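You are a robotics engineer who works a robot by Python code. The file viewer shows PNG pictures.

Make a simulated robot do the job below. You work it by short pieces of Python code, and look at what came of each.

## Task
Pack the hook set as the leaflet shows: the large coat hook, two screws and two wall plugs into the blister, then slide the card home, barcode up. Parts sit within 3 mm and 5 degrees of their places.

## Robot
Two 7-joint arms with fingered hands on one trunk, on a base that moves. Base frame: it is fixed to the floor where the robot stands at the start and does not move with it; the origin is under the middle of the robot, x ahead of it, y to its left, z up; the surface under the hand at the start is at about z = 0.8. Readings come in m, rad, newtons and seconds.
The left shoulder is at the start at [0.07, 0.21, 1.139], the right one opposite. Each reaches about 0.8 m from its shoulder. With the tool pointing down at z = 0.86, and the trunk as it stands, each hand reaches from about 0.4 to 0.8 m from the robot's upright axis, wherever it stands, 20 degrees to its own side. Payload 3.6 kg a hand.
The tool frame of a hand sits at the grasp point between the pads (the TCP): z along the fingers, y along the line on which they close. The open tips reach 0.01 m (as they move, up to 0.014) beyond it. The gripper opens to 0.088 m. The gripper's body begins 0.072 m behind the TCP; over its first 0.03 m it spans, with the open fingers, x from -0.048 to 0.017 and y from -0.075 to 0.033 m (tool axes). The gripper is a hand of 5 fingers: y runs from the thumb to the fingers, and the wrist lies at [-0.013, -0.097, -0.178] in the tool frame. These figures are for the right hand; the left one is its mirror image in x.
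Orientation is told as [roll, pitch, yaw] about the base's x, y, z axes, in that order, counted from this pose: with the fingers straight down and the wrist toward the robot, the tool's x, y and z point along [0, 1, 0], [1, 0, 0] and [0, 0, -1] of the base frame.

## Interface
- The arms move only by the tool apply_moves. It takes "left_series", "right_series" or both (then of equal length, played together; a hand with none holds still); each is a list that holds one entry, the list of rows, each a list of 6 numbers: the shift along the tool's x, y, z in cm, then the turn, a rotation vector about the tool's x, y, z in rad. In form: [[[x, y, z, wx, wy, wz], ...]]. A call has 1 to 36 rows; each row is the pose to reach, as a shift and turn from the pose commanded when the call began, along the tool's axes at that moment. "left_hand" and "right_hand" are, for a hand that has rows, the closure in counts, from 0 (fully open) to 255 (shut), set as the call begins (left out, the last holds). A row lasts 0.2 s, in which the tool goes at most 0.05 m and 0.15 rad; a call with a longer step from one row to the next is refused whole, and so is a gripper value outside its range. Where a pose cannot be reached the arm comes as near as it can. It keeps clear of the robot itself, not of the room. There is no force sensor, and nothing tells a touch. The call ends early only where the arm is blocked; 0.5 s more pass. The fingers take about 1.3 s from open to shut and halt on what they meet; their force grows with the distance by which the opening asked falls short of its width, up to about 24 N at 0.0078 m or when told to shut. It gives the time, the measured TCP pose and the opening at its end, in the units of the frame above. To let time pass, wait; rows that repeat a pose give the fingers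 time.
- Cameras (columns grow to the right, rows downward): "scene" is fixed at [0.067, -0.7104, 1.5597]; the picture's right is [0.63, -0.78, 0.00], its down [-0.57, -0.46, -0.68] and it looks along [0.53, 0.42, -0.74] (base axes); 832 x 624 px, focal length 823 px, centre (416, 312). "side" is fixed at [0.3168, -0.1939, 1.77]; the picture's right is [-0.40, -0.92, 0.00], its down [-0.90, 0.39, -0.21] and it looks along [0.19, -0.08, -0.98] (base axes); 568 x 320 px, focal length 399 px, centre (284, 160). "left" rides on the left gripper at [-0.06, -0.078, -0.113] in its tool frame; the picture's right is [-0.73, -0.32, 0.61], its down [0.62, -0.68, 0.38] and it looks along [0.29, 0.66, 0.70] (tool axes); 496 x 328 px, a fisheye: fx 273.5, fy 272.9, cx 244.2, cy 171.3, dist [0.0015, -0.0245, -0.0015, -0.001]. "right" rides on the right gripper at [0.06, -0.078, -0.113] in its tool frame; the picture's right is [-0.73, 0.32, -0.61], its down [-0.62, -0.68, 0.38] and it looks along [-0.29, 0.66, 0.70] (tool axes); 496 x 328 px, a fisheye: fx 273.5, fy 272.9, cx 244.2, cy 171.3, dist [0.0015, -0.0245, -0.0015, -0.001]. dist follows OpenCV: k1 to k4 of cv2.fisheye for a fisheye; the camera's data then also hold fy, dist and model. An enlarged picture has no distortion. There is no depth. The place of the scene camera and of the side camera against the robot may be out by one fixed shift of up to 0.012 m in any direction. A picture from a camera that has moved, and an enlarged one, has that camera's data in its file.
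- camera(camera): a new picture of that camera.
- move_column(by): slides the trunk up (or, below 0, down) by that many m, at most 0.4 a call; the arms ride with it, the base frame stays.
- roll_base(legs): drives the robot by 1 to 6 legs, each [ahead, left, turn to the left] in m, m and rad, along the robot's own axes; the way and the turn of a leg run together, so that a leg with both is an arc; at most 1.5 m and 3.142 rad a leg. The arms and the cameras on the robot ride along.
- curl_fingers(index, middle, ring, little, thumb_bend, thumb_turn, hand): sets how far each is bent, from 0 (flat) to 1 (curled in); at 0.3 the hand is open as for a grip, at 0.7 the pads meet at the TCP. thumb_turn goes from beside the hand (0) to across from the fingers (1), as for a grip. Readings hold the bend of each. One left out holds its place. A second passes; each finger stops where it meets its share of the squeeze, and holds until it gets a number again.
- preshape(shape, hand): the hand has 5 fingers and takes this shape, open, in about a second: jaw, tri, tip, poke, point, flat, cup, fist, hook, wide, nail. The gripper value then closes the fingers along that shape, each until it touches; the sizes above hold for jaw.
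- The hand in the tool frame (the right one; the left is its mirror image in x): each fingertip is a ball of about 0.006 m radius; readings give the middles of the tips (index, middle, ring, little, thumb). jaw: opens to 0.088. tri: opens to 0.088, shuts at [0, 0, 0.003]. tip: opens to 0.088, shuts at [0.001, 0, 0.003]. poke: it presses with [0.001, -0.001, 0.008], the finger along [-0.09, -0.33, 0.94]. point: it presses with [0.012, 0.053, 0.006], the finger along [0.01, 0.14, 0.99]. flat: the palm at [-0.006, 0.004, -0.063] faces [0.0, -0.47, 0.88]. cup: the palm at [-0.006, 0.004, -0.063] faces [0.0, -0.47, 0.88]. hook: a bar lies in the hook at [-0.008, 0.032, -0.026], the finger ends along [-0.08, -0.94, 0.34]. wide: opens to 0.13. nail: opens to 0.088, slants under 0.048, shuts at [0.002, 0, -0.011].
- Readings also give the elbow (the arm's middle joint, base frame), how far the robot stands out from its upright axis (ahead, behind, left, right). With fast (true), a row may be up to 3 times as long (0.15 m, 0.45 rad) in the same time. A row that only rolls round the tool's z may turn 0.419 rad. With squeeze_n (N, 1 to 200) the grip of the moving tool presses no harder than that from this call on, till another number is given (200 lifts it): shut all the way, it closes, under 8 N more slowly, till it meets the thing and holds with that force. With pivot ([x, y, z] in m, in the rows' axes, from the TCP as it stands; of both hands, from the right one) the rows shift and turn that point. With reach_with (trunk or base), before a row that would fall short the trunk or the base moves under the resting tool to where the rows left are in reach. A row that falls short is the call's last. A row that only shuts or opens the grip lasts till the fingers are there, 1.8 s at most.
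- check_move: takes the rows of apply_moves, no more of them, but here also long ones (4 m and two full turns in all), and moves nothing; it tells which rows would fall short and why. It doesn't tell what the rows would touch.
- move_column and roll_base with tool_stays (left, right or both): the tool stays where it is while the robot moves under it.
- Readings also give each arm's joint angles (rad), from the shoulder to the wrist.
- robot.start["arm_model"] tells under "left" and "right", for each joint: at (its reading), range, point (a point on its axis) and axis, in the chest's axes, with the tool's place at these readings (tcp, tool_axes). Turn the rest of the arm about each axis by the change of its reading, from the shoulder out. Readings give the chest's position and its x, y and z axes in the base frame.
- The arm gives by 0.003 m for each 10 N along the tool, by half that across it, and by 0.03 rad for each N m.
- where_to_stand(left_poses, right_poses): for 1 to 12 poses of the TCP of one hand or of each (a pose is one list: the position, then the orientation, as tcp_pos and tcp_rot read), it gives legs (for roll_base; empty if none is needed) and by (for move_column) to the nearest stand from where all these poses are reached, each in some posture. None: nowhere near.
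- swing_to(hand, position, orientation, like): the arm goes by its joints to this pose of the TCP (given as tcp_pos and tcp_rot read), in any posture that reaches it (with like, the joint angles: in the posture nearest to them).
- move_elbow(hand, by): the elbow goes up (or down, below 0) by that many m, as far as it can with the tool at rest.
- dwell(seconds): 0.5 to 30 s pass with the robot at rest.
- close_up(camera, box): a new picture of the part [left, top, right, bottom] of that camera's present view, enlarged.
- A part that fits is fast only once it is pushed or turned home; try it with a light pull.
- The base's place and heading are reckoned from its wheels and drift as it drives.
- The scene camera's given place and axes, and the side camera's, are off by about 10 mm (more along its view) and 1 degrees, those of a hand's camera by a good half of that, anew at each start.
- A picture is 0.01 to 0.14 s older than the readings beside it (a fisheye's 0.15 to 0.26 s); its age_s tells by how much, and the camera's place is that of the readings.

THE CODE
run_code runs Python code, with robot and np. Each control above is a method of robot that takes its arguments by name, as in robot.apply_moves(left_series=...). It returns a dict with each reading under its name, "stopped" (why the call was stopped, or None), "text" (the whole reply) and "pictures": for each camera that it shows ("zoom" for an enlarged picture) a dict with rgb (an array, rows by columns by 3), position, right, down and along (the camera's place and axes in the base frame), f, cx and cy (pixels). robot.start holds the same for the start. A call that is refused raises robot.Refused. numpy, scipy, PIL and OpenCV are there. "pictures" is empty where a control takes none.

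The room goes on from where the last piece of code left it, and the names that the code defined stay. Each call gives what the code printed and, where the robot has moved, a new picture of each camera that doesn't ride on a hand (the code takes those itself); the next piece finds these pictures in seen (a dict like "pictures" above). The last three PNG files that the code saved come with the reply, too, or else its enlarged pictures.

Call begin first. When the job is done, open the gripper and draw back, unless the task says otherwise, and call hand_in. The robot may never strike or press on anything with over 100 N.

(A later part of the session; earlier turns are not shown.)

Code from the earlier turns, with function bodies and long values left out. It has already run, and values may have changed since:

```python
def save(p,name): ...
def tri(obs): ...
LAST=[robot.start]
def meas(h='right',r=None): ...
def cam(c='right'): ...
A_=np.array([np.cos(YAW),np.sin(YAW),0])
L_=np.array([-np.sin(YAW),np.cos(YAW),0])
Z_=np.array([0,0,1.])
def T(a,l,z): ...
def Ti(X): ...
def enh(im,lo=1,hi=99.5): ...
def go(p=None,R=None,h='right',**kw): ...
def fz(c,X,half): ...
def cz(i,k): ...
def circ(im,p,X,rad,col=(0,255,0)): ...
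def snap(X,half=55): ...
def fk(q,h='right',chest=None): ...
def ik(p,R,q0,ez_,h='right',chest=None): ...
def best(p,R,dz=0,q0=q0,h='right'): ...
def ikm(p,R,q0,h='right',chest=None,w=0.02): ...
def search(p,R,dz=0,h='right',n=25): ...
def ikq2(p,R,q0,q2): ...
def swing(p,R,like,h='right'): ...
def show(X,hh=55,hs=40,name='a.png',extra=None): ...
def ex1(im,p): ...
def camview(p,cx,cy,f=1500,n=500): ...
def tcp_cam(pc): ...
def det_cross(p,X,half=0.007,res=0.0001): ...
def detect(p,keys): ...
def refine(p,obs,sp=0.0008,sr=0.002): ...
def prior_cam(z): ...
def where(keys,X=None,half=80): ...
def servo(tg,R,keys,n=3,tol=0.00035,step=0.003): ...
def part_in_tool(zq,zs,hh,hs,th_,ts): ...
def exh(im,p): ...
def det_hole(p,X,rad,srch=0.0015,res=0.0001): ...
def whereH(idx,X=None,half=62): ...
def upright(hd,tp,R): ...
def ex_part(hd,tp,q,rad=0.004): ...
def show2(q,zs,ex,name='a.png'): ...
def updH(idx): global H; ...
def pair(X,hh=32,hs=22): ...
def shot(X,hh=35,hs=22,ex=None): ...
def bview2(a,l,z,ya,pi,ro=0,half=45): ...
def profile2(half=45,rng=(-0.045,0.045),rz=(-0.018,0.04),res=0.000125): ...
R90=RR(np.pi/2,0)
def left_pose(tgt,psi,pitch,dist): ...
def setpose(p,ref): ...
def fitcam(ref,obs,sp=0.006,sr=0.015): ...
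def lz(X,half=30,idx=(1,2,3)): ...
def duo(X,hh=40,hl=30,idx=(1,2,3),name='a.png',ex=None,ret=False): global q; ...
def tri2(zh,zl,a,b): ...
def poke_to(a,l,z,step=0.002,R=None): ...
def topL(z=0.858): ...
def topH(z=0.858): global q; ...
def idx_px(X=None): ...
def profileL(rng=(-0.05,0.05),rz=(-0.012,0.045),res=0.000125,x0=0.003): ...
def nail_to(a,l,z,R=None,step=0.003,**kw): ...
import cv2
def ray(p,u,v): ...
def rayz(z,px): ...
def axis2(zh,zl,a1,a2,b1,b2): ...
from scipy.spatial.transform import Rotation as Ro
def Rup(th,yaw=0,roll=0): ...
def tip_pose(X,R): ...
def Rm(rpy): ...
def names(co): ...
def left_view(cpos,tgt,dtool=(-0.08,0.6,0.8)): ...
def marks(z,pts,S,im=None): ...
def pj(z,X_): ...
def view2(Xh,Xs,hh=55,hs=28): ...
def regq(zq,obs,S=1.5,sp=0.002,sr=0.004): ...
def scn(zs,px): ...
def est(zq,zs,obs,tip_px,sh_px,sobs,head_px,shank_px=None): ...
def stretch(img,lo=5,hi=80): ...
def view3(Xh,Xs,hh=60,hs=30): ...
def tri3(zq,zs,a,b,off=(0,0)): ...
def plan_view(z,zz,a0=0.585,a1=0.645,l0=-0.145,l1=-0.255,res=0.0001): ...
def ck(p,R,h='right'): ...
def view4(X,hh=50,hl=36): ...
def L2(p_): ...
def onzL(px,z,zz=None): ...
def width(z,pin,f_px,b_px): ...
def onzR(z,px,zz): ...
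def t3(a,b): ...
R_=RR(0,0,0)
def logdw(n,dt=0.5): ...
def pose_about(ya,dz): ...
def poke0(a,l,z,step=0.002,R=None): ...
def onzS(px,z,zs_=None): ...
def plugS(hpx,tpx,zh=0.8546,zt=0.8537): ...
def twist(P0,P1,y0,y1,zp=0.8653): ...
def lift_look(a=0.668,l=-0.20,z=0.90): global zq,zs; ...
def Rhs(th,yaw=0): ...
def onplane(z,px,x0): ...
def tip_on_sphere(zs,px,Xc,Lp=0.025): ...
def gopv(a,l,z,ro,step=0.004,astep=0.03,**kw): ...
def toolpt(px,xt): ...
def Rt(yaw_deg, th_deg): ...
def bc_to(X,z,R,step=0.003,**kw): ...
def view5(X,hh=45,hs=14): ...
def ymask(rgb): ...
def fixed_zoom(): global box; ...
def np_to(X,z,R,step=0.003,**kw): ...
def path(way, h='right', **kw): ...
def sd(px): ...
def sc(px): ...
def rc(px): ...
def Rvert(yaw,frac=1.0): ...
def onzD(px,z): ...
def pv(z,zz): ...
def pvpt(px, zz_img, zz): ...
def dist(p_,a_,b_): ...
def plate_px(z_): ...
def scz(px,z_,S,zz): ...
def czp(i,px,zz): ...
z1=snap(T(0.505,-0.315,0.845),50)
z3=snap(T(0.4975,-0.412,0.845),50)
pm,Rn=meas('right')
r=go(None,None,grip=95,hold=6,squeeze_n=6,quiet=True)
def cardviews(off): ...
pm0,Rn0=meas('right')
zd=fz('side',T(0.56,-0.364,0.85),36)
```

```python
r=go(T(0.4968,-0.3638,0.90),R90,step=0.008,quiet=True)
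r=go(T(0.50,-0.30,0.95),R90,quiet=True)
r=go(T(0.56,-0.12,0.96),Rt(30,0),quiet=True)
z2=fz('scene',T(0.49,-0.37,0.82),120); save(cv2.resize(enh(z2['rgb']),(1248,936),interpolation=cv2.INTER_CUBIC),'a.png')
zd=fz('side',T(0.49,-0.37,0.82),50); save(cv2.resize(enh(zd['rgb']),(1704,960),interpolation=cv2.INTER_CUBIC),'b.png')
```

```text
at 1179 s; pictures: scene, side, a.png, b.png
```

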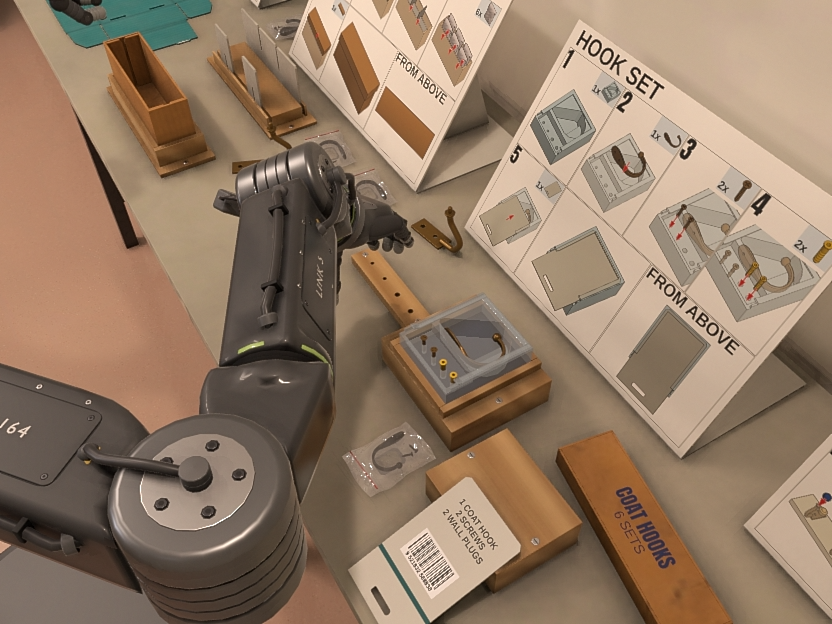

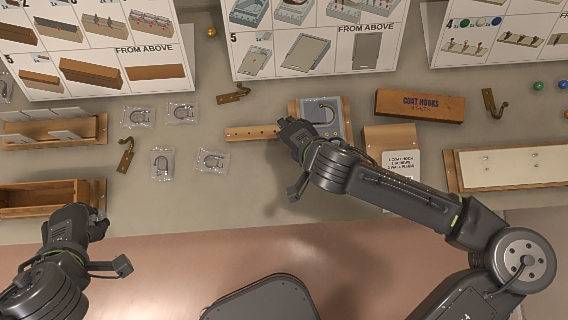

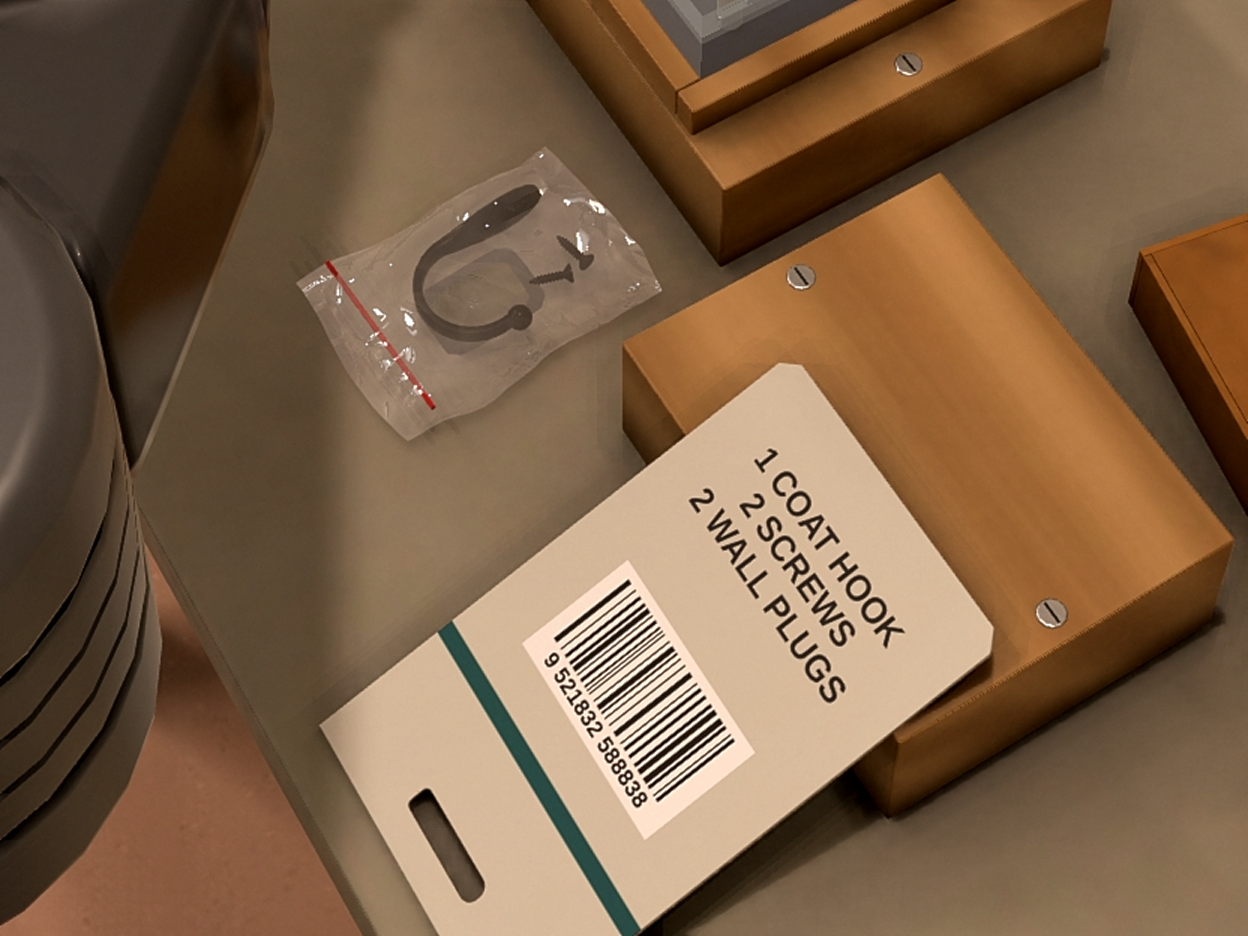

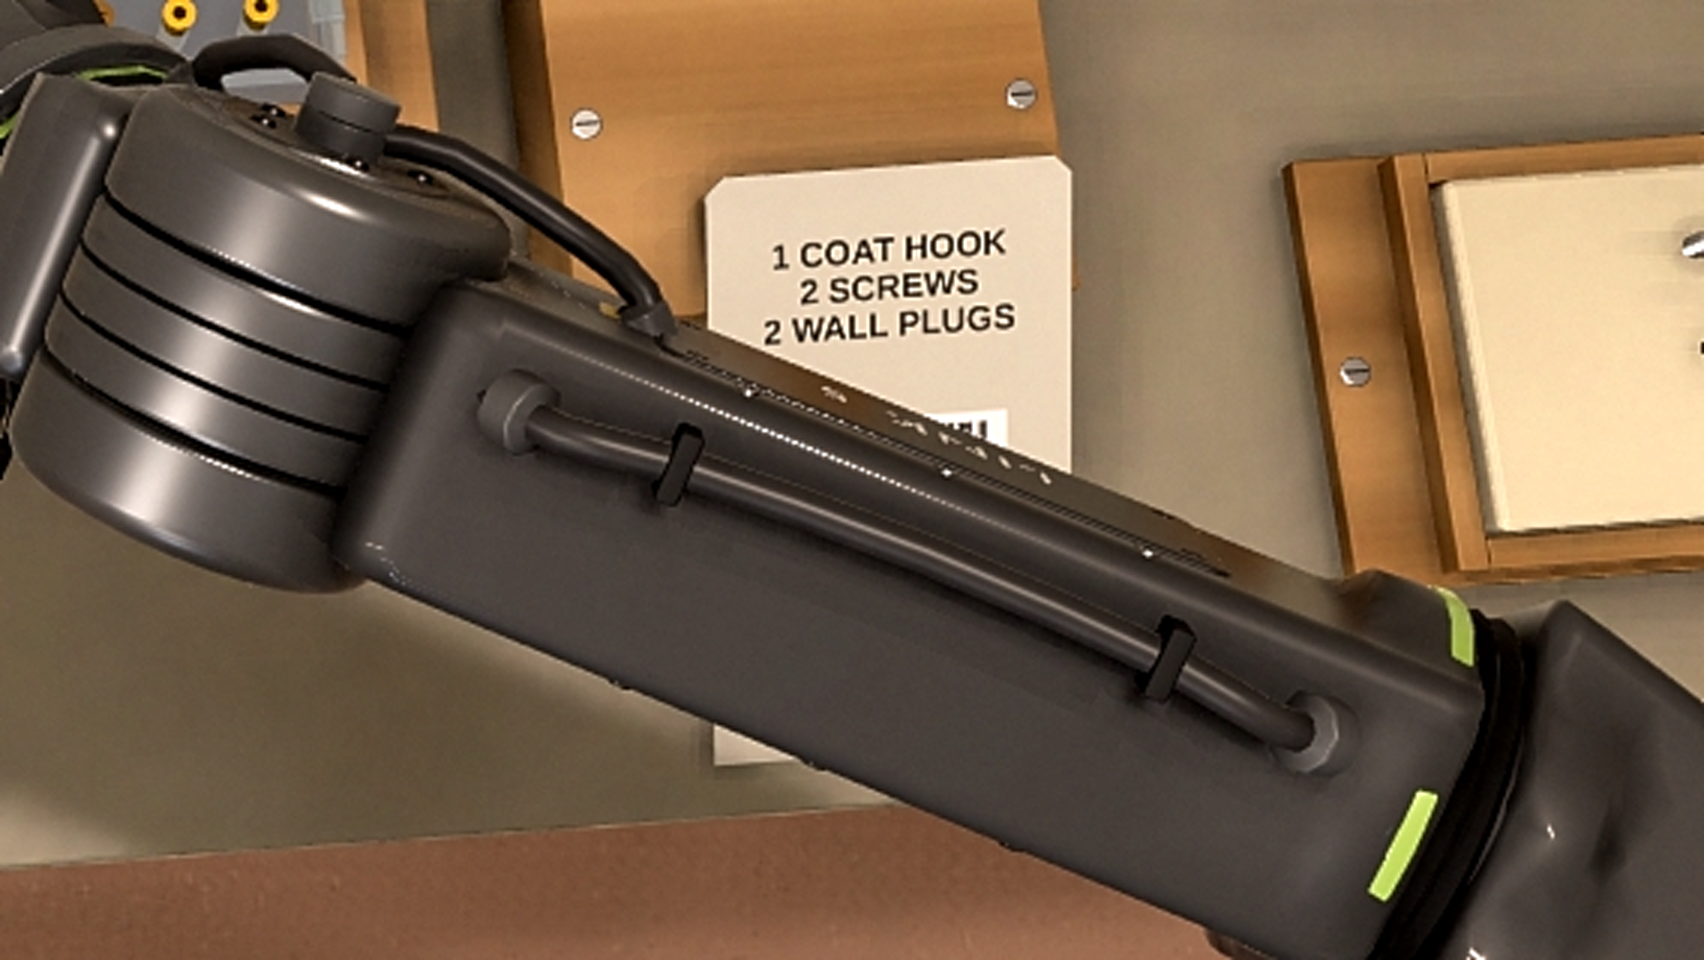

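```python
def tri_sd(pS,pD):
    return tri([(z2,pS[0]/1.5,pS[1]/1.5),(zd,pD[0]/3,pD[1]/3)])
for nm,a_,b_ in [('front-left a',(779,363),(705,197)),('front-left b',(802,365),(723,178)),('front-right a',(994,628),(1055,156)),('front-right b',(991,655),(1071,171)),('rear-left',(319,726),(715,766)),('block far-left',(940,173),(None,None)),('screwL',(800,277),(586,124)),('screwR',(1051,613),(1020,94))]:
    if b_[0] is None: continue
    X_,e=tri_sd(a_,b_); print(nm,Ti(X_)*1e3,e)
print('block front corners',Ti(scz((623,344),z2,1.5,0.8435))*1e3,Ti(scz((897,740),z2,1.5,0.8435))*1e3,'bottom',Ti(scz((888,818),z2,1.5,0.7985))*1e3, 'table edge',Ti(scz((375,930),z2,1.5,0.7985))*1e3)
def dz_(px,zz):
    o_,d_=ray(zd,px[0]/3,px[1]/3); return Ti(o_+d_*(zz-o_[2])/d_[2])*1e3
print('tray base',dz_((1283,163),0.81),dz_((1352,572),0.81),'tray rim',dz_((1393,157),0.83),dz_((1457,570),0.83))
r=go(T(0.50,-0.25,0.96),Rt(0,0),quiet=True)
LAST[0]=r=robot.preshape(shape='flat',hand='right'); print(r['right_fingertips'],r['right_bend'],r['right_joint angles'])
```

```text
front-left a [ 557.5785 -332.9979  855.2494] [0.27, 0.27]
front-left b [ 561.498  -337.4147  857.3257] [0.22, 0.22]
front-right a [ 560.9755 -419.2827  857.5844] [0.32, 0.32]
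front-right b [ 557.38   -423.5599  855.0687] [0.24, 0.24]
rear-left [ 423.0058 -332.5843  797.8444] [0.11, 0.11]
screwL [ 580.7244 -309.0925  842.9621] [0.11, 0.11]
screwR [ 580.4368 -418.3083  842.7764] [0.19, 0.19]
block front corners [ 530.9084 -302.2576  843.5   ] [ 530.4392 -425.4466  843.5   ] bottom [ 531.0739 -426.1079  798.5   ] table edge [ 410.4572 -384.8722  798.5   ]
tray base [ 564.5818 -495.2398  810.    ] [ 458.342  -495.8889  810.    ] tray rim [ 559.9163 -514.6207  830.    ] [ 454.9662 -513.2343  830.    ]
[[0.0097, 0.0786, -0.0164], [-0.0094, 0.0857, -0.0129], [-0.0276, 0.0799, -0.018], [-0.0441, 0.0588, -0.0252], [0.0408, 0.0431, -0.0379]] [0.02, 0.03, 0.02, 0.08, 0.34, 0.17] [1.745, 1.808, -1.738, 2.379, 1.009, -1.225, 1.004]
at 1181 s; pictures: scene, side
```

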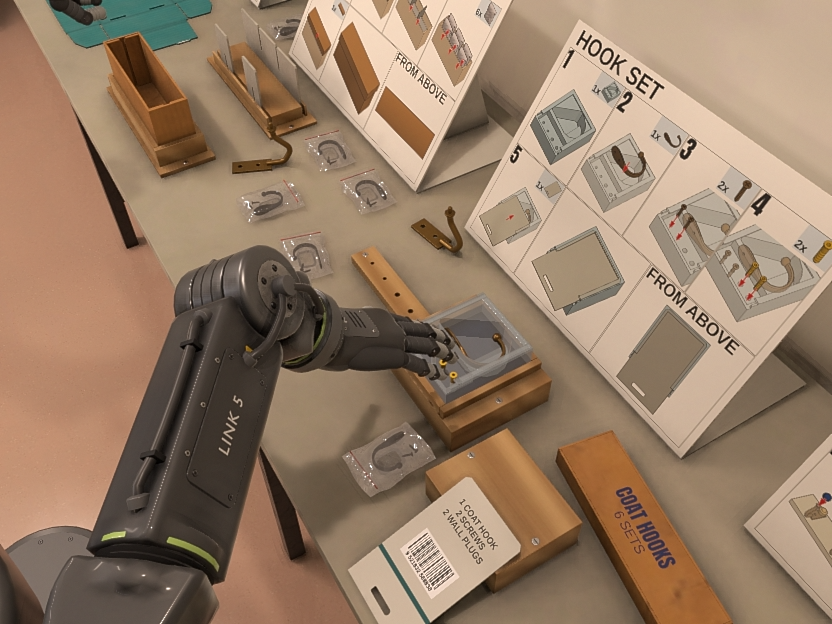

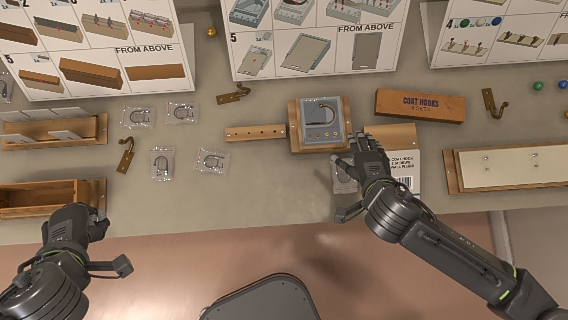

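```python
MF=np.array([-0.0094,0.0857,-0.0129])
def mf_to(a,l,z,step=0.002,**kw): return go(T(a,l,z)-R_@MF,R_,step=step,quiet=True,**kw)
for p_ in [T(0.546,-0.378,0.88),T(0.547,-0.378,0.848),T(0.612,-0.36,0.848)]: print(ck(p_-R_@MF,R_))
r=mf_to(0.5455,-0.378,0.93,0.03)
r=mf_to(0.5455,-0.378,0.868,0.01); print(r['right_fingertips'],r['right_joint angles'])
XM=T(0.546,-0.378,0.856)
zq,zs=view2(XM,XM,45,40); pm,Rn=meas('right'); print(Ti(pm+Rn@MF))
zd=fz('side',XM,30); save(cv2.resize(enh(zd['rgb']),(1136,640),interpolation=cv2.INTER_CUBIC),'b.png')
```

```text
ok
ok
ok
[[0.0097, 0.0786, -0.0164], [-0.0088, 0.0888, -0.0158], [-0.0262, 0.0819, -0.021], [-0.046, 0.0649, -0.0315], [0.0337, 0.0466, -0.0393]] [1.777, 2.161, -2.079, 2.199, 0.909, -0.808, 0.618]
[ 0.546  -0.3777  0.8675]
at 1185 s; pictures: scene, side, a.png, b.png
```

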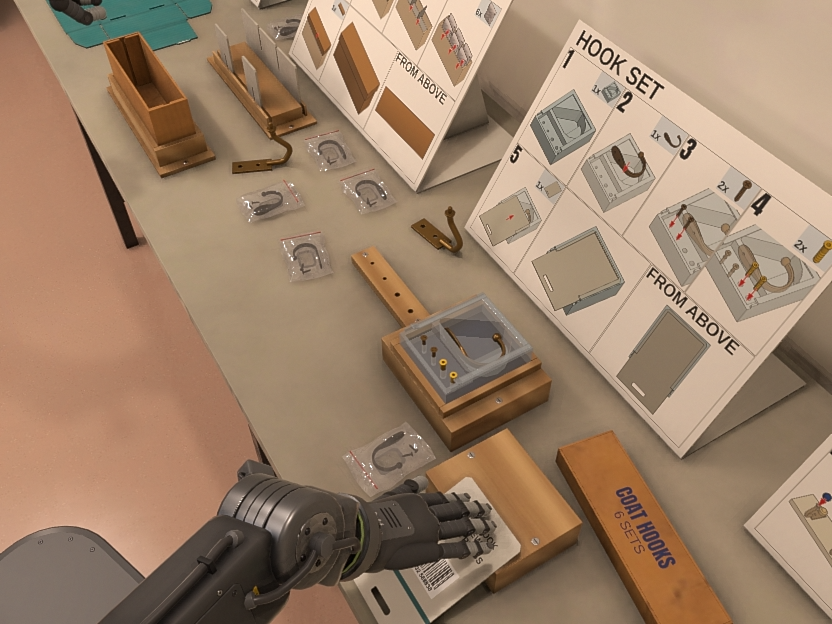

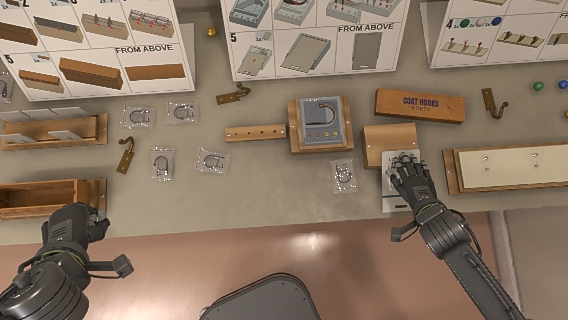

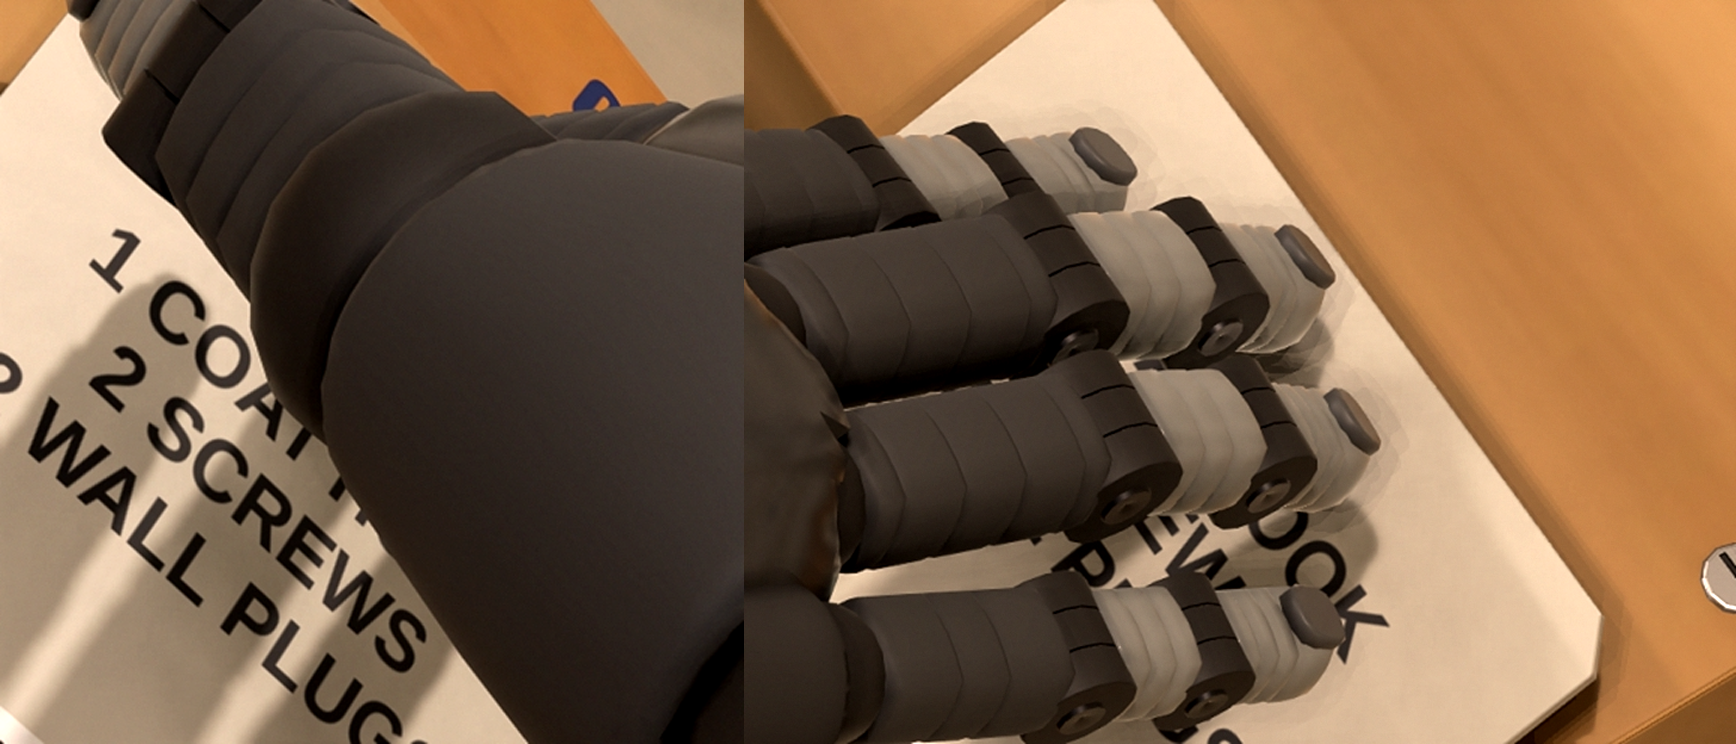

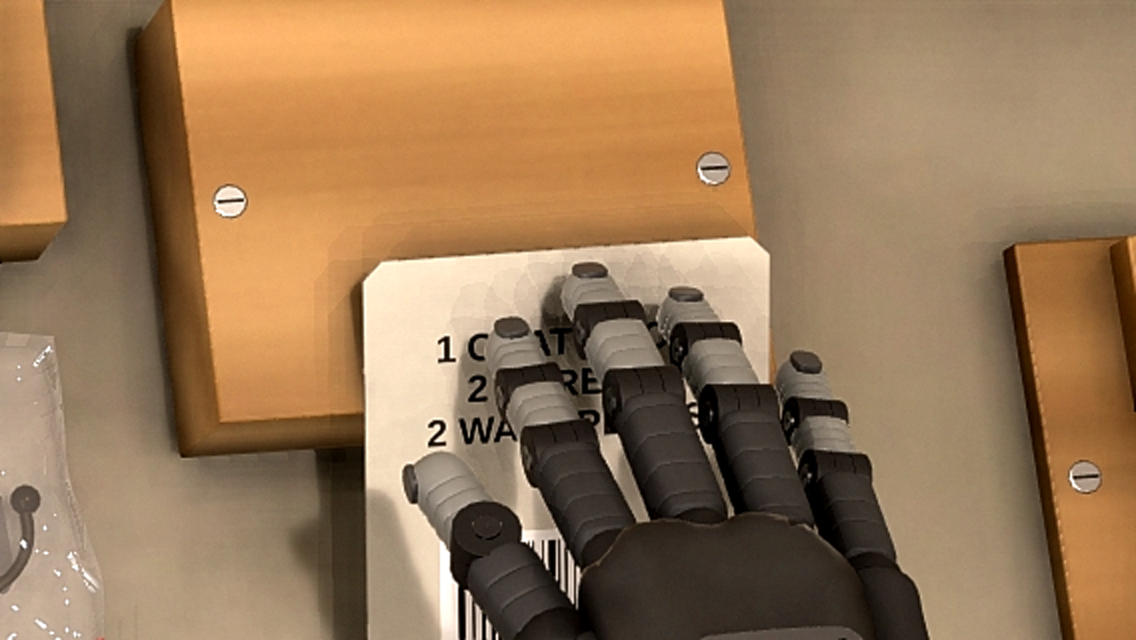

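```python
MF=np.array([-0.0088,0.0888,-0.0158])
r=mf_to(0.5470,-0.3765,0.861,0.003)
r=mf_to(0.5482,-0.3765,0.8545,0.0007); print(r['right_fingertips'][:3])
robot.dwell(seconds=0.5); z1=fz('scene',T(0.49,-0.38,0.83),100)
r=mf_to(0.5490,-0.3765,0.8505,0.0007); print(r['right_fingertips'][:3]); pm,Rn=meas('right'); print(Ti(pm+Rn@MF))
robot.dwell(seconds=0.5); z3=fz('scene',T(0.49,-0.38,0.83),100)
save(np.hstack([enh(z1['rgb']),enh(z3['rgb'])]),'a.png')
```

```text
[[0.0097, 0.0786, -0.0164], [-0.0088, 0.0892, -0.0182], [-0.0262, 0.0819, -0.021]]
[[0.0097, 0.0786, -0.0164], [-0.009, 0.09, -0.0179], [-0.0262, 0.0819, -0.021]]
[ 0.5486 -0.3765  0.8506]
at 1192 s; pictures: scene, side, a.png
```

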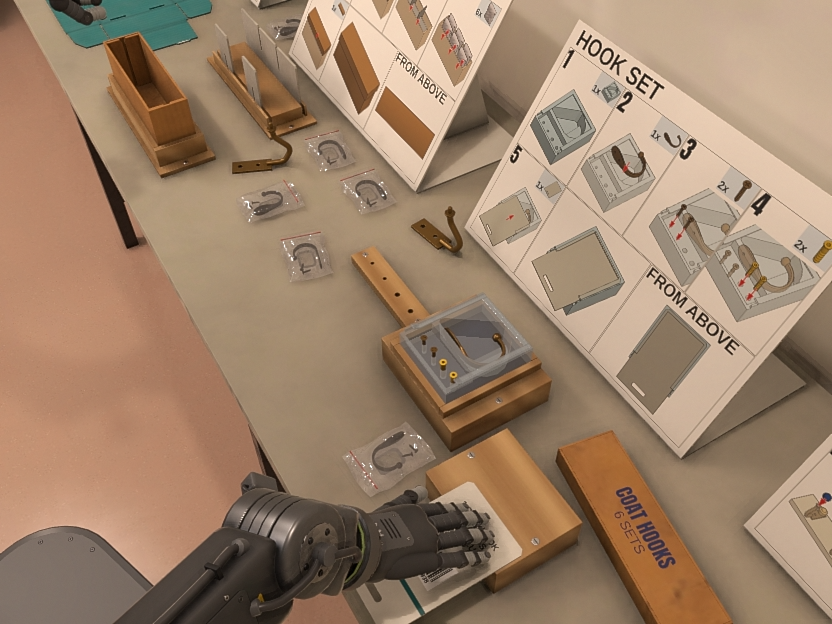

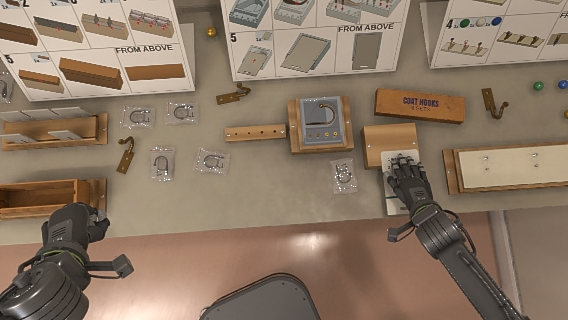

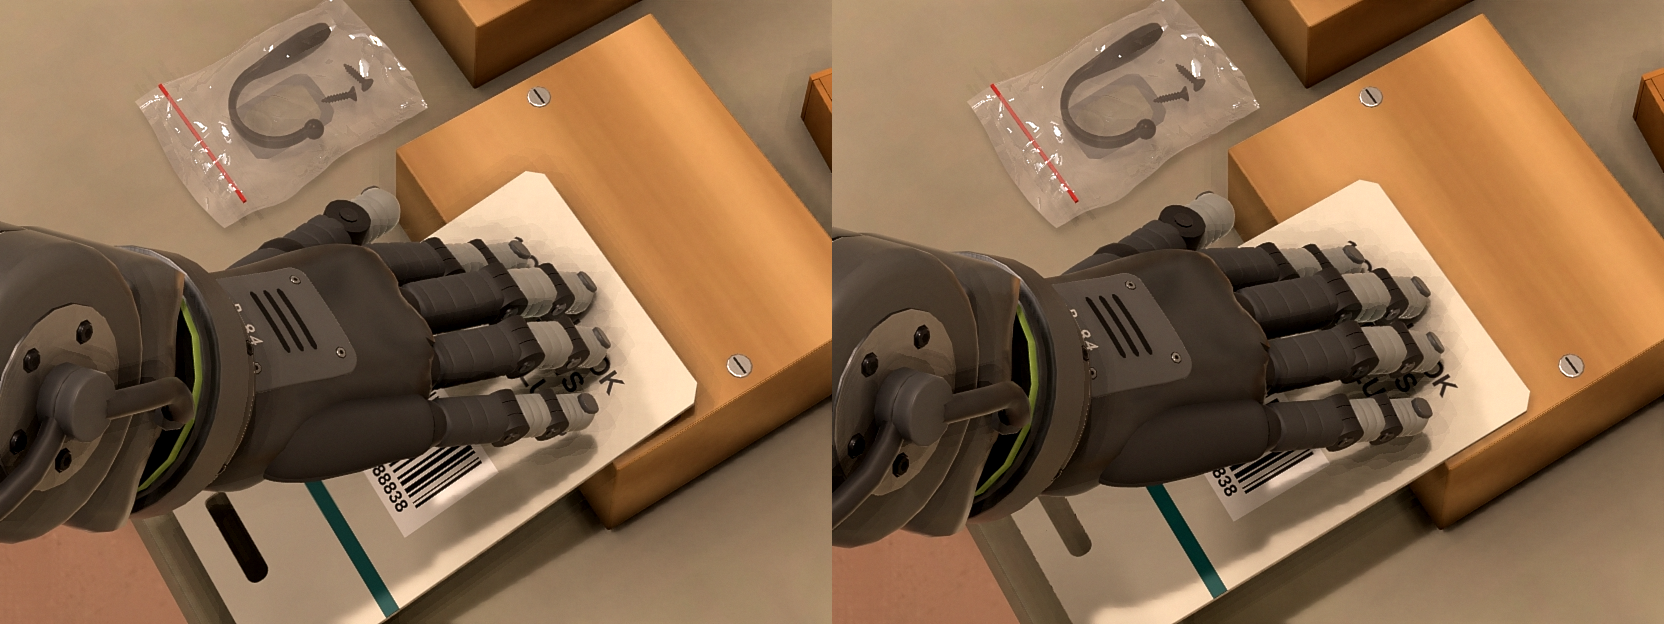

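```python
r=mf_to(0.5492,-0.3765,0.8465,0.0008); print(r['right_fingertips'][:3])
robot.dwell(seconds=0.5); z1=fz('scene',T(0.51,-0.38,0.83),100)
r=mf_to(0.5642,-0.3745,0.8465,0.0015); print(r['right_fingertips'][:3]); pm,Rn=meas('right'); print(Ti(pm+Rn@MF))
robot.dwell(seconds=0.5); z3=fz('scene',T(0.51,-0.38,0.83),100)
save(np.hstack([enh(z1['rgb']),enh(z3['rgb'])]),'a.png')
```

```text
[[0.01, 0.0815, -0.0201], [-0.0086, 0.0895, -0.0181], [-0.0262, 0.0819, -0.021]]
[[0.0102, 0.0807, -0.0212], [-0.0094, 0.0884, -0.0152], [-0.0262, 0.0819, -0.021]]
[ 0.5639 -0.3739  0.8509]
at 1197 s; pictures: scene, side, a.png
```

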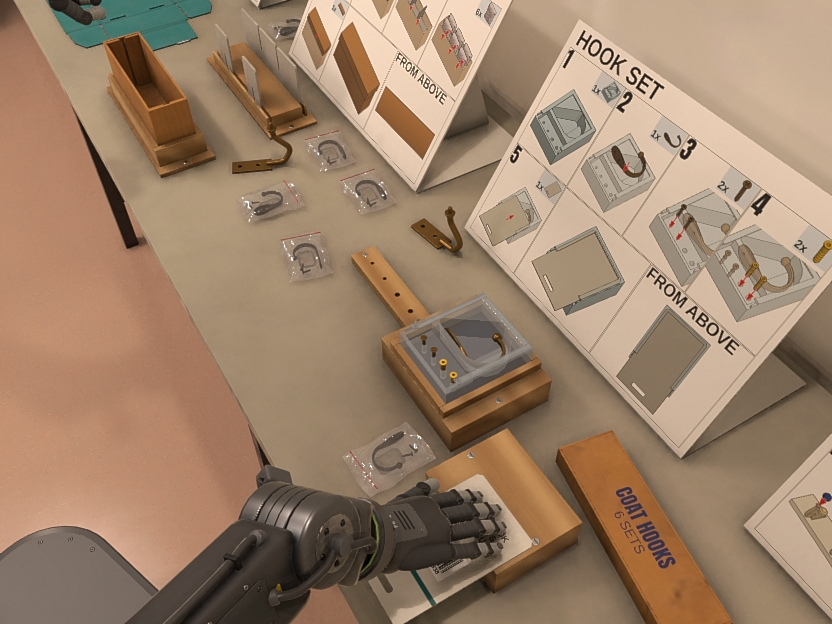

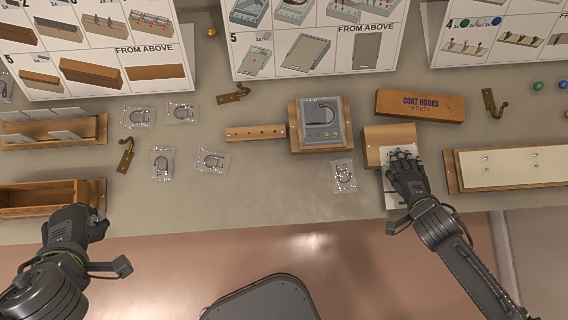

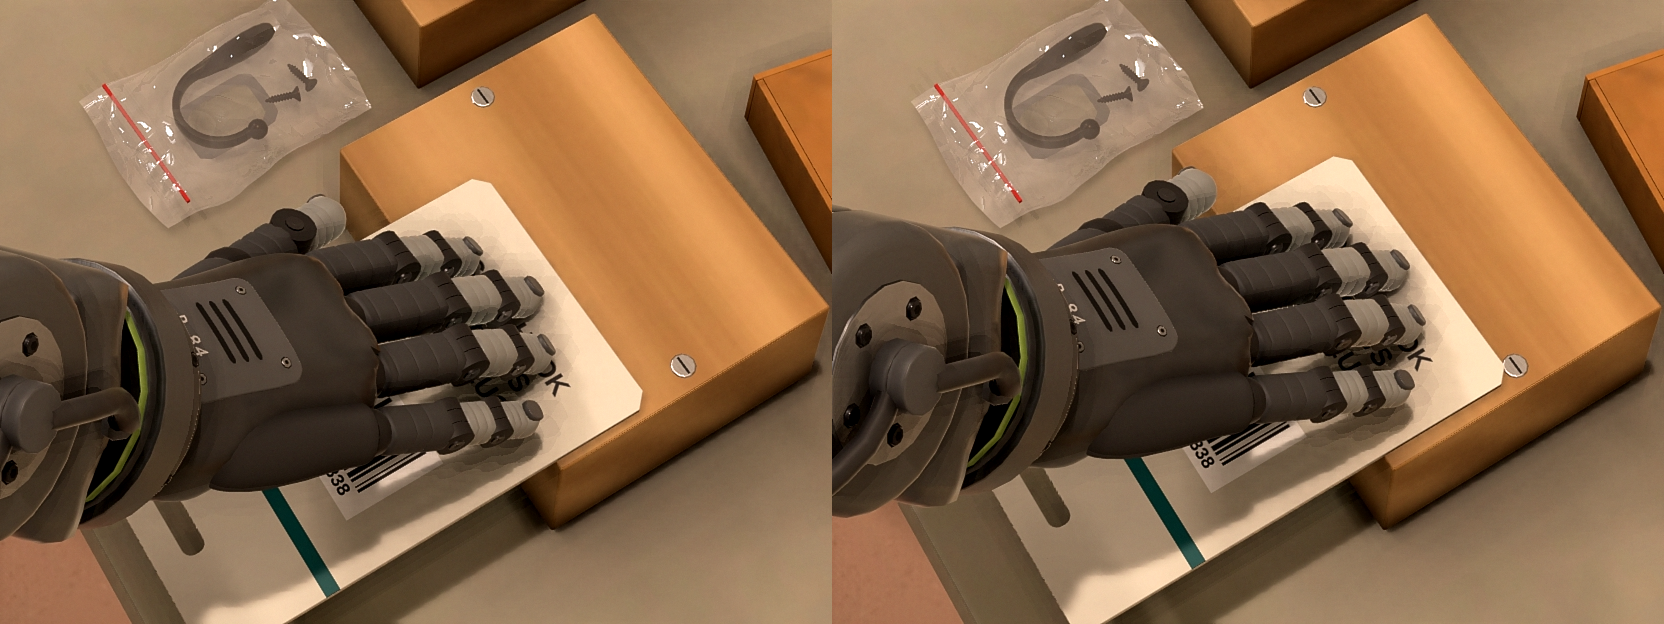

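```python
r=mf_to(0.5642,-0.3745,0.8485,0.001)
r=mf_to(0.566,-0.360,0.8485,0.0015); pm,Rn=meas('right'); print(Ti(pm+Rn@MF))
r=mf_to(0.590,-0.358,0.8485,0.002); pm,Rn=meas('right'); print(Ti(pm+Rn@MF))
r=mf_to(0.6135,-0.358,0.8485,0.002); pm,Rn=meas('right'); print(Ti(pm+Rn@MF))
robot.dwell(seconds=0.5); z2=fz('scene',T(0.56,-0.36,0.84),110)
save(cv2.resize(enh(z2['rgb']),(1248,936),interpolation=cv2.INTER_CUBIC),'a.png')
```

```text
[ 0.565  -0.3602  0.8507]
[ 0.5888 -0.3575  0.8505]
[ 0.6125 -0.3586  0.8499]
at 1207 s; pictures: scene, side, a.png
```

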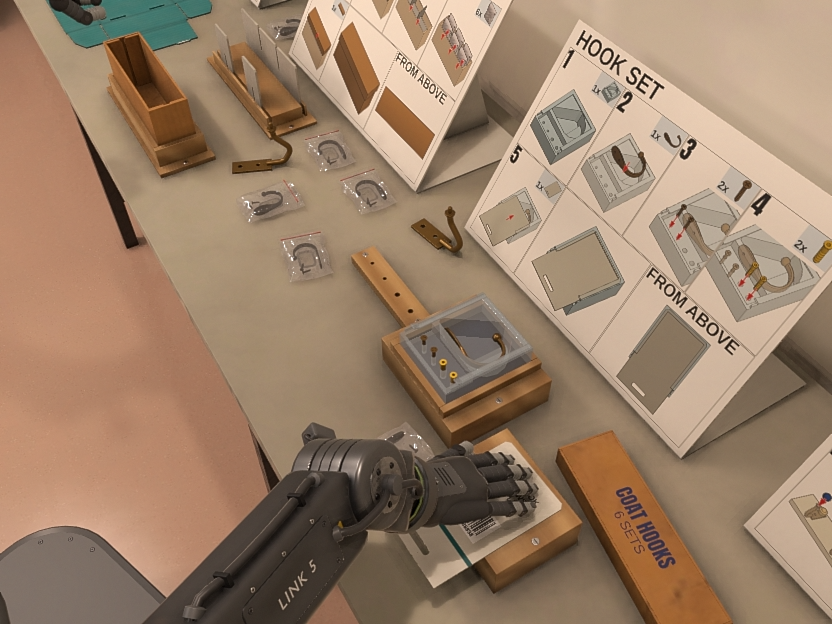

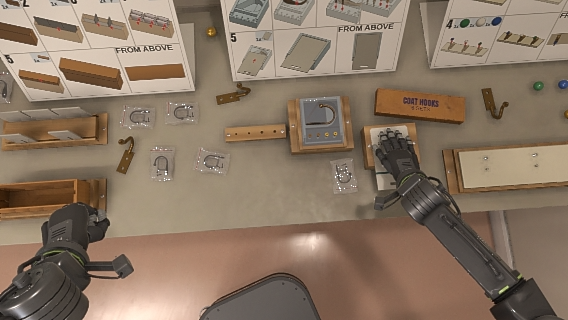

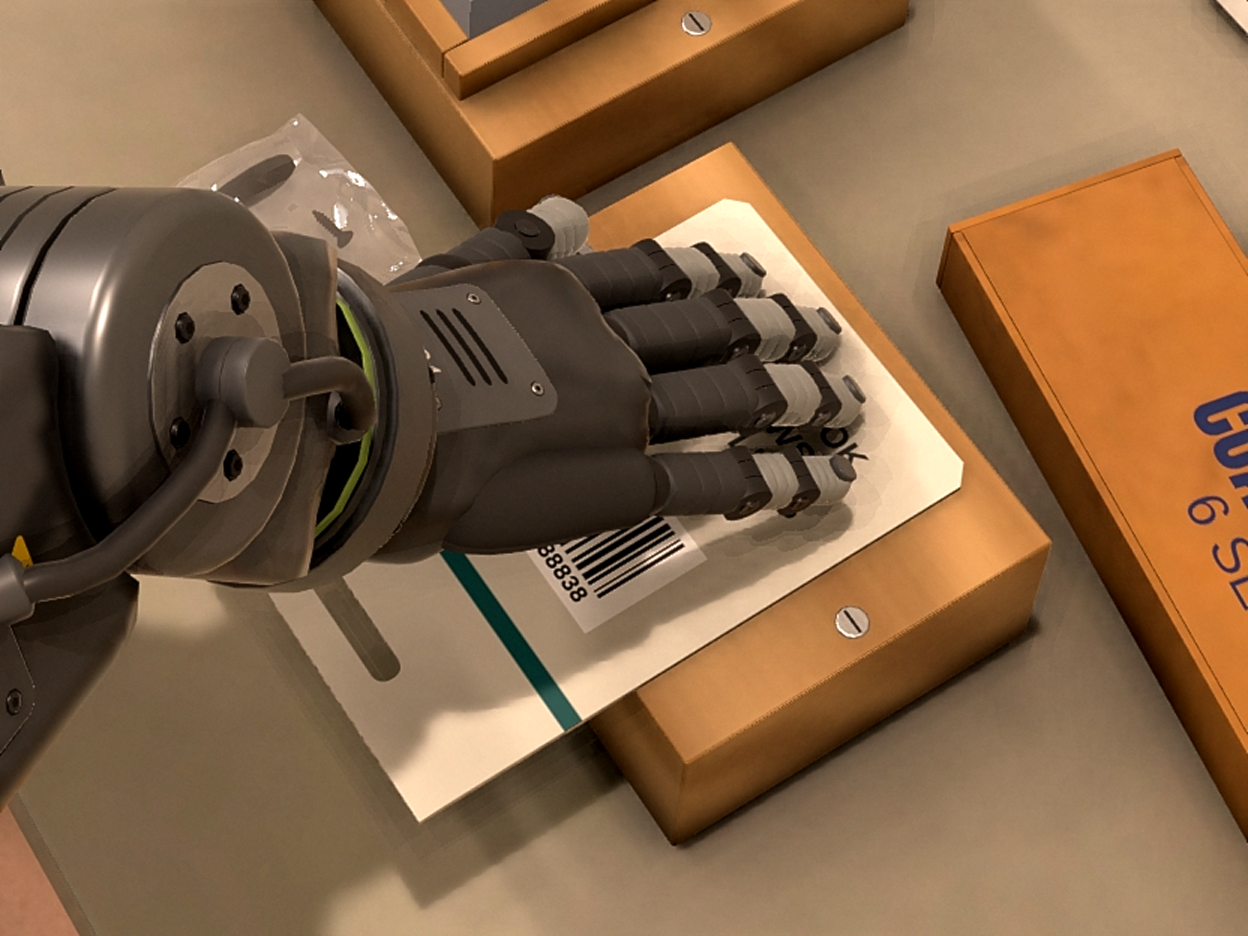

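```python
cr=Ti(scz((419,822),z2,1.5,0.8436)); print(cr*1e3,Ti(scz((960,487),z2,1.5,0.8436))*1e3,Ti(scz((724,198),z2,1.5,0.8436))*1e3)
d_=float(np.clip(0.480-cr[0],0,0.01)); r=mf_to(0.6135+d_,-0.358,0.8485,0.002)
r=mf_to(0.6135+d_,-0.358,0.858,0.0015); r=mf_to(0.6135+d_,-0.358,0.93,0.015)
r=go(T(0.50,-0.40,1.0),R_,quiet=True)
LAST[0]=r=robot.preshape(shape='tri',hand='right'); print(r['right_fingertips'])
RS=np.column_stack([A_,-Z_,L_]); print(np.linalg.det(RS))
q0=np.array(r['right_joint angles']); print(q0)
for nm,p_ in [('pick',T(0.497,-0.385,0.843)),('pre',T(0.497,-0.42,0.843)),('air',T(0.49,-0.40,0.96)),('preins',T(0.452,-0.225,0.872)),('ins',T(0.52,-0.225,0.869))]:
    best_=None
    for q7 in (-1.5,1.5):
        for q5 in (0.8,2.2,-0.8):
            q_,e_,m_,el=ikm(p_,RS,np.array([1.7,1.6,-2.0,1.6,q5,-1.0,q7]))
            if e_<1e-3: print(nm,q_.round(2),round(m_,2),Ti(el).round(3))
```

```text
[ 474.628  -407.4563  843.6   ] [ 620.968  -405.0197  843.6   ] [ 619.642  -314.4665  843.6   ]
[[0.0075, 0.0523, 0.0024], [-0.0068, 0.0533, 0.0027], [-0.0212, -0.0052, -0.0428], [-0.031, -0.0071, -0.0454], [0.01, -0.0432, 0.0049]]
1.0
[ 1.824  2.063 -1.593  2.068  1.339 -1.196  0.367]
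preins [ 0.79  1.73 -1.51  1.8  -0.36  0.87 -2.02] 0.55 [ 0.228 -0.468  1.16 ]
preins [ 0.37  1.75 -1.15  1.8  -0.24  0.85 -2.12] 0.57 [ 0.241 -0.463  1.175]
preins [-0.75  2.17 -0.55  1.8  -2.49 -0.97  0.31] 0.37 [ 0.345 -0.378  1.245]
preins [ 1.61  1.78 -2.19  1.8   2.55 -0.94  1.3 ] 0.31 [ 0.204 -0.475  1.126]
preins [ 1.61  1.78 -2.19  1.8   2.55 -0.94  1.3 ] 0.31 [ 0.204 -0.475  1.126]
preins [-0.75  2.17 -0.55  1.8  -2.49 -0.97  0.31] 0.37 [ 0.345 -0.378  1.245]
ins [ 1.41  1.55 -2.    1.54 -0.42  0.99 -1.92] 0.42 [ 0.269 -0.452  1.128]
ins [ 1.41  1.55 -2.    1.54 -0.42  0.99 -1.92] 0.42 [ 0.269 -0.452  1.128]
ins [-0.94  2.15 -0.29  1.54 -2.57 -1.04  0.52] 0.21 [ 0.363 -0.37   1.218]
ins [-0.33  1.48 -0.16  1.54  2.57 -1.04  1.32] 0.29 [ 0.256 -0.456  1.105]
ins [-0.36  1.46 -0.1   1.54  2.53 -1.05  1.35] 0.33 [ 0.253 -0.456  1.099]
at 1214 s; pictures: scene, side
```

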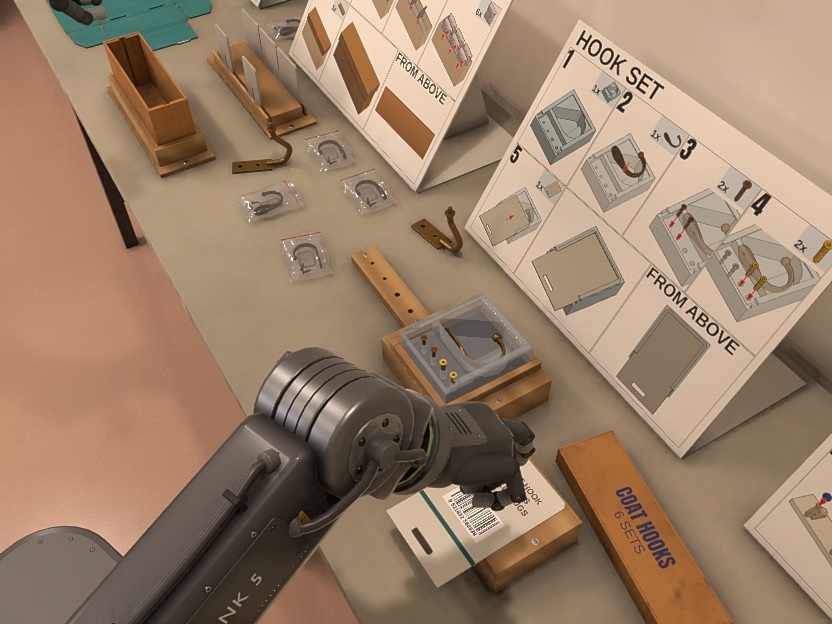

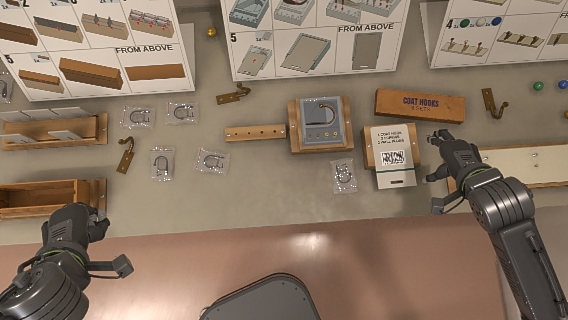

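```python
def RSp(psi,tilt=0):
    z_=np.cos(np.radians(psi))*A_+np.sin(np.radians(psi))*L_; y_=-Z_; R1=np.column_stack([np.cross(y_,z_),y_,z_])
    return R1@Ro.from_rotvec([np.radians(tilt),0,0]).as_matrix()
seeds={'neg':[1.6,1.8,-2.1,1.8,2.5,-0.9,1.3],'neg2':[1.7,1.8,-2.0,1.9,1.5,-0.9,2.5],'pos':[1.4,1.7,-2.0,1.8,-0.4,0.9,-2.0]}
for psi in [0,20,35,50,65]:
    for nm,p_ in [('pick',T(0.497,-0.385,0.843)),('preins',T(0.452,-0.225,0.872)),('ins',T(0.53,-0.225,0.869))]:
        s_=''
        for sn,sd_ in seeds.items():
            q_,e_,m_,el=ikm(p_,RSp(psi),np.array(sd_))
            s_+=' | %s %s m%.2f'%(sn,q_.round(1),m_) if e_<2e-3 else ' | %s --'%sn
        print(psi,nm,s_)
```

```text
0 pick  | neg [ 0.6  1.9 -1.7  2.1  2.5  0.7  2.4] m0.36 | neg2 [ 0.5  1.9 -1.6  2.1  2.5  0.7  2.4] m0.37 | pos [ 1.   1.9 -2.   2.1 -0.6 -0.6 -0.9] m0.37
0 preins  | neg -- | neg2 -- | pos --
0 ins  | neg -- | neg2 -- | pos [ 0.7  1.5 -1.4  2.4 -0.1 -1.1 -1.3] m0.16
20 pick  | neg [ 1.6  2.1 -2.3  2.   2.4 -0.   2. ] m0.26 | neg2 [ 1.1  2.  -2.1  2.   1.6  0.3  3. ] m0.05 | pos [ 1.6  2.1 -2.3  2.   0.6  0.  -2.5] m0.27
20 preins  | neg [ 0.3  1.8 -1.4  2.5  2.5  0.8  2.1] m0.03 | neg2 [ 0.4  1.8 -1.5  2.5  2.5  0.8  2. ] m0.03 | pos [ 1.   1.8 -2.   2.5 -0.5 -0.7 -1.3] m0.03
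20 ins  | neg [-0.4  1.8 -0.5  2.3  2.7  0.7  2.2] m0.19 | neg2 -- | pos [ 1.2  1.7 -2.   2.3 -0.2 -0.6 -1.5] m0.23
35 pick  | neg [ 1.8  2.1 -2.3  1.8  2.5 -0.4  1.7] m0.23 | neg2 [ 1.8  2.1 -2.3  1.8  2.5 -0.4  1.7] m0.23 | pos [ 1.1  1.9 -2.   1.8  0.6  0.4 -2.4] m0.55
35 preins  | neg [ 0.9  1.9 -1.9  2.4  2.3  0.4  2.1] m0.14 | neg2 [ 0.9  1.9 -1.8  2.4  2.3  0.4  2.1] m0.14 | pos [ 1.1  1.9 -2.   2.4 -0.7 -0.3 -1.3] m0.14
35 ins  | neg [ 0.2  1.8 -1.1  2.2  2.3  0.3  2.2] m0.35 | neg2 -- | pos [ 1.3  1.8 -2.   2.2 -0.2 -0.2 -1.6] m0.35
50 pick  | neg [ 1.9  2.1 -2.4  1.6  2.5 -0.8  1.5] m0.19 | neg2 [ 1.9  2.1 -2.4  1.6  2.5 -0.8  1.5] m0.19 | pos [ 1.1  1.8 -2.   1.6  0.2  0.7 -2.2] m0.59
50 preins  | neg [ 1.4  2.  -2.2  2.2  2.4 -0.1  1.8] m0.28 | neg2 [ 1.4  2.  -2.2  2.2  2.4 -0.1  1.8] m0.28 | pos [ 1.1  1.9 -2.   2.2  0.3  0.1 -2.3] m0.28
50 ins  | neg [ 1.5  1.8 -2.2  2.   2.4 -0.2  1.9] m0.41 | neg2 [ 1.5  1.8 -2.2  2.   2.4 -0.2  1.9] m0.41 | pos [ 1.3  1.8 -2.   2.  -0.4  0.2 -1.5] m0.50
65 pick  | neg [ 2.   2.  -2.5  1.4  2.5 -1.1  1.3] m0.08 | neg2 [ 2.   2.  -2.5  1.4  2.5 -1.1  1.3] m0.08 | pos [ 1.1  1.7 -2.   1.4  0.   1.  -2.2] m0.44
65 preins  | neg [ 1.6  2.  -2.2  2.1  2.5 -0.5  1.6] m0.37 | neg2 [ 1.6  2.  -2.2  2.1  2.5 -0.5  1.6] m0.37 | pos [ 1.2  1.9 -2.   2.1 -0.3  0.4 -1.9] m0.44
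65 ins  | neg [ 1.7  1.7 -2.3  1.8  2.6 -0.5  1.6] m0.26 | neg2 [ 1.7  1.7 -2.3  1.8  2.6 -0.5  1.6] m0.26 | pos [ 1.3  1.7 -2.   1.8 -0.4  0.5 -1.7] m0.60
at 1214 s; pictures: none, as the robot has not moved
```

```python
r=go(None,None,grip=195,hold=4,squeeze_n=200,quiet=True); print(r['right_finger_gap'],r['right_fingertips'])
pm,Rn=meas('right'); Xk=pm+Rn@np.array([-0.005,0.02,-0.025])
zs=fz('scene',Xk,60); zd=fz('side',Xk,30)
save(cv2.resize(enh(zs['rgb']),(992,744),interpolation=cv2.INTER_CUBIC),'a.png'); save(cv2.resize(enh(zd['rgb']),(1136,640),interpolation=cv2.INTER_CUBIC),'b.png')
RK=RSp(63); pA=T(0.47,-0.40,0.98)
qA,e_,m_,el=ikm(pA,RK,np.array(seeds['pos'])); print(qA.round(2),e_,m_,Ti(el))
q0=np.array(r['right_joint angles'])
for s_ in np.linspace(0,1,9):
    p_,R1,pts=fk(q0+(qA-q0)*s_); print(round(s_,2),Ti(p_).round(3),Ti(p_+R1@np.array([0.06,-0.078,-0.113])).round(3),Ti(pts[3]).round(3))
```

```text
0.0196 [[0.0066, 0.0159, 0.004], [-0.0071, 0.0168, 0.0027], [-0.021, -0.0061, -0.0459], [-0.0318, -0.0071, -0.0518], [0.0, -0.0171, 0.0033]]
[ 0.73  2.09 -1.48  1.62 -0.01  1.05 -2.02] 1.3988489920117796e-05 0.36330545163999295 [ 0.1522 -0.4663  1.2415]
0.0 [ 0.498 -0.398  1.004] [ 0.419 -0.338  1.117] [ 0.124 -0.481  1.114]
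0.12 [ 0.534 -0.445  1.006] [ 0.424 -0.374  1.08 ] [ 0.12  -0.482  1.13 ]
0.25 [ 0.562 -0.483  1.018] [ 0.43  -0.421  1.05 ] [ 0.118 -0.482  1.147]
0.38 [ 0.584 -0.504  1.035] [ 0.437 -0.473  1.033] [ 0.118 -0.481  1.164]
0.5 [ 0.597 -0.503  1.049] [ 0.449 -0.519  1.032] [ 0.121 -0.48   1.181]
0.62 [ 0.597 -0.482  1.052] [ 0.463 -0.55   1.042] [ 0.125 -0.478  1.198]
0.75 [ 0.578 -0.45   1.037] [ 0.477 -0.559  1.055] [ 0.132 -0.475  1.213]
0.88 [ 0.536 -0.418  1.009] [ 0.482 -0.548  1.061] [ 0.141 -0.471  1.228]
1.0 [ 0.47 -0.4   0.98] [ 0.472 -0.528  1.058] [ 0.152 -0.466  1.242]
at 1216 s; pictures: scene, side, a.png, b.png
```

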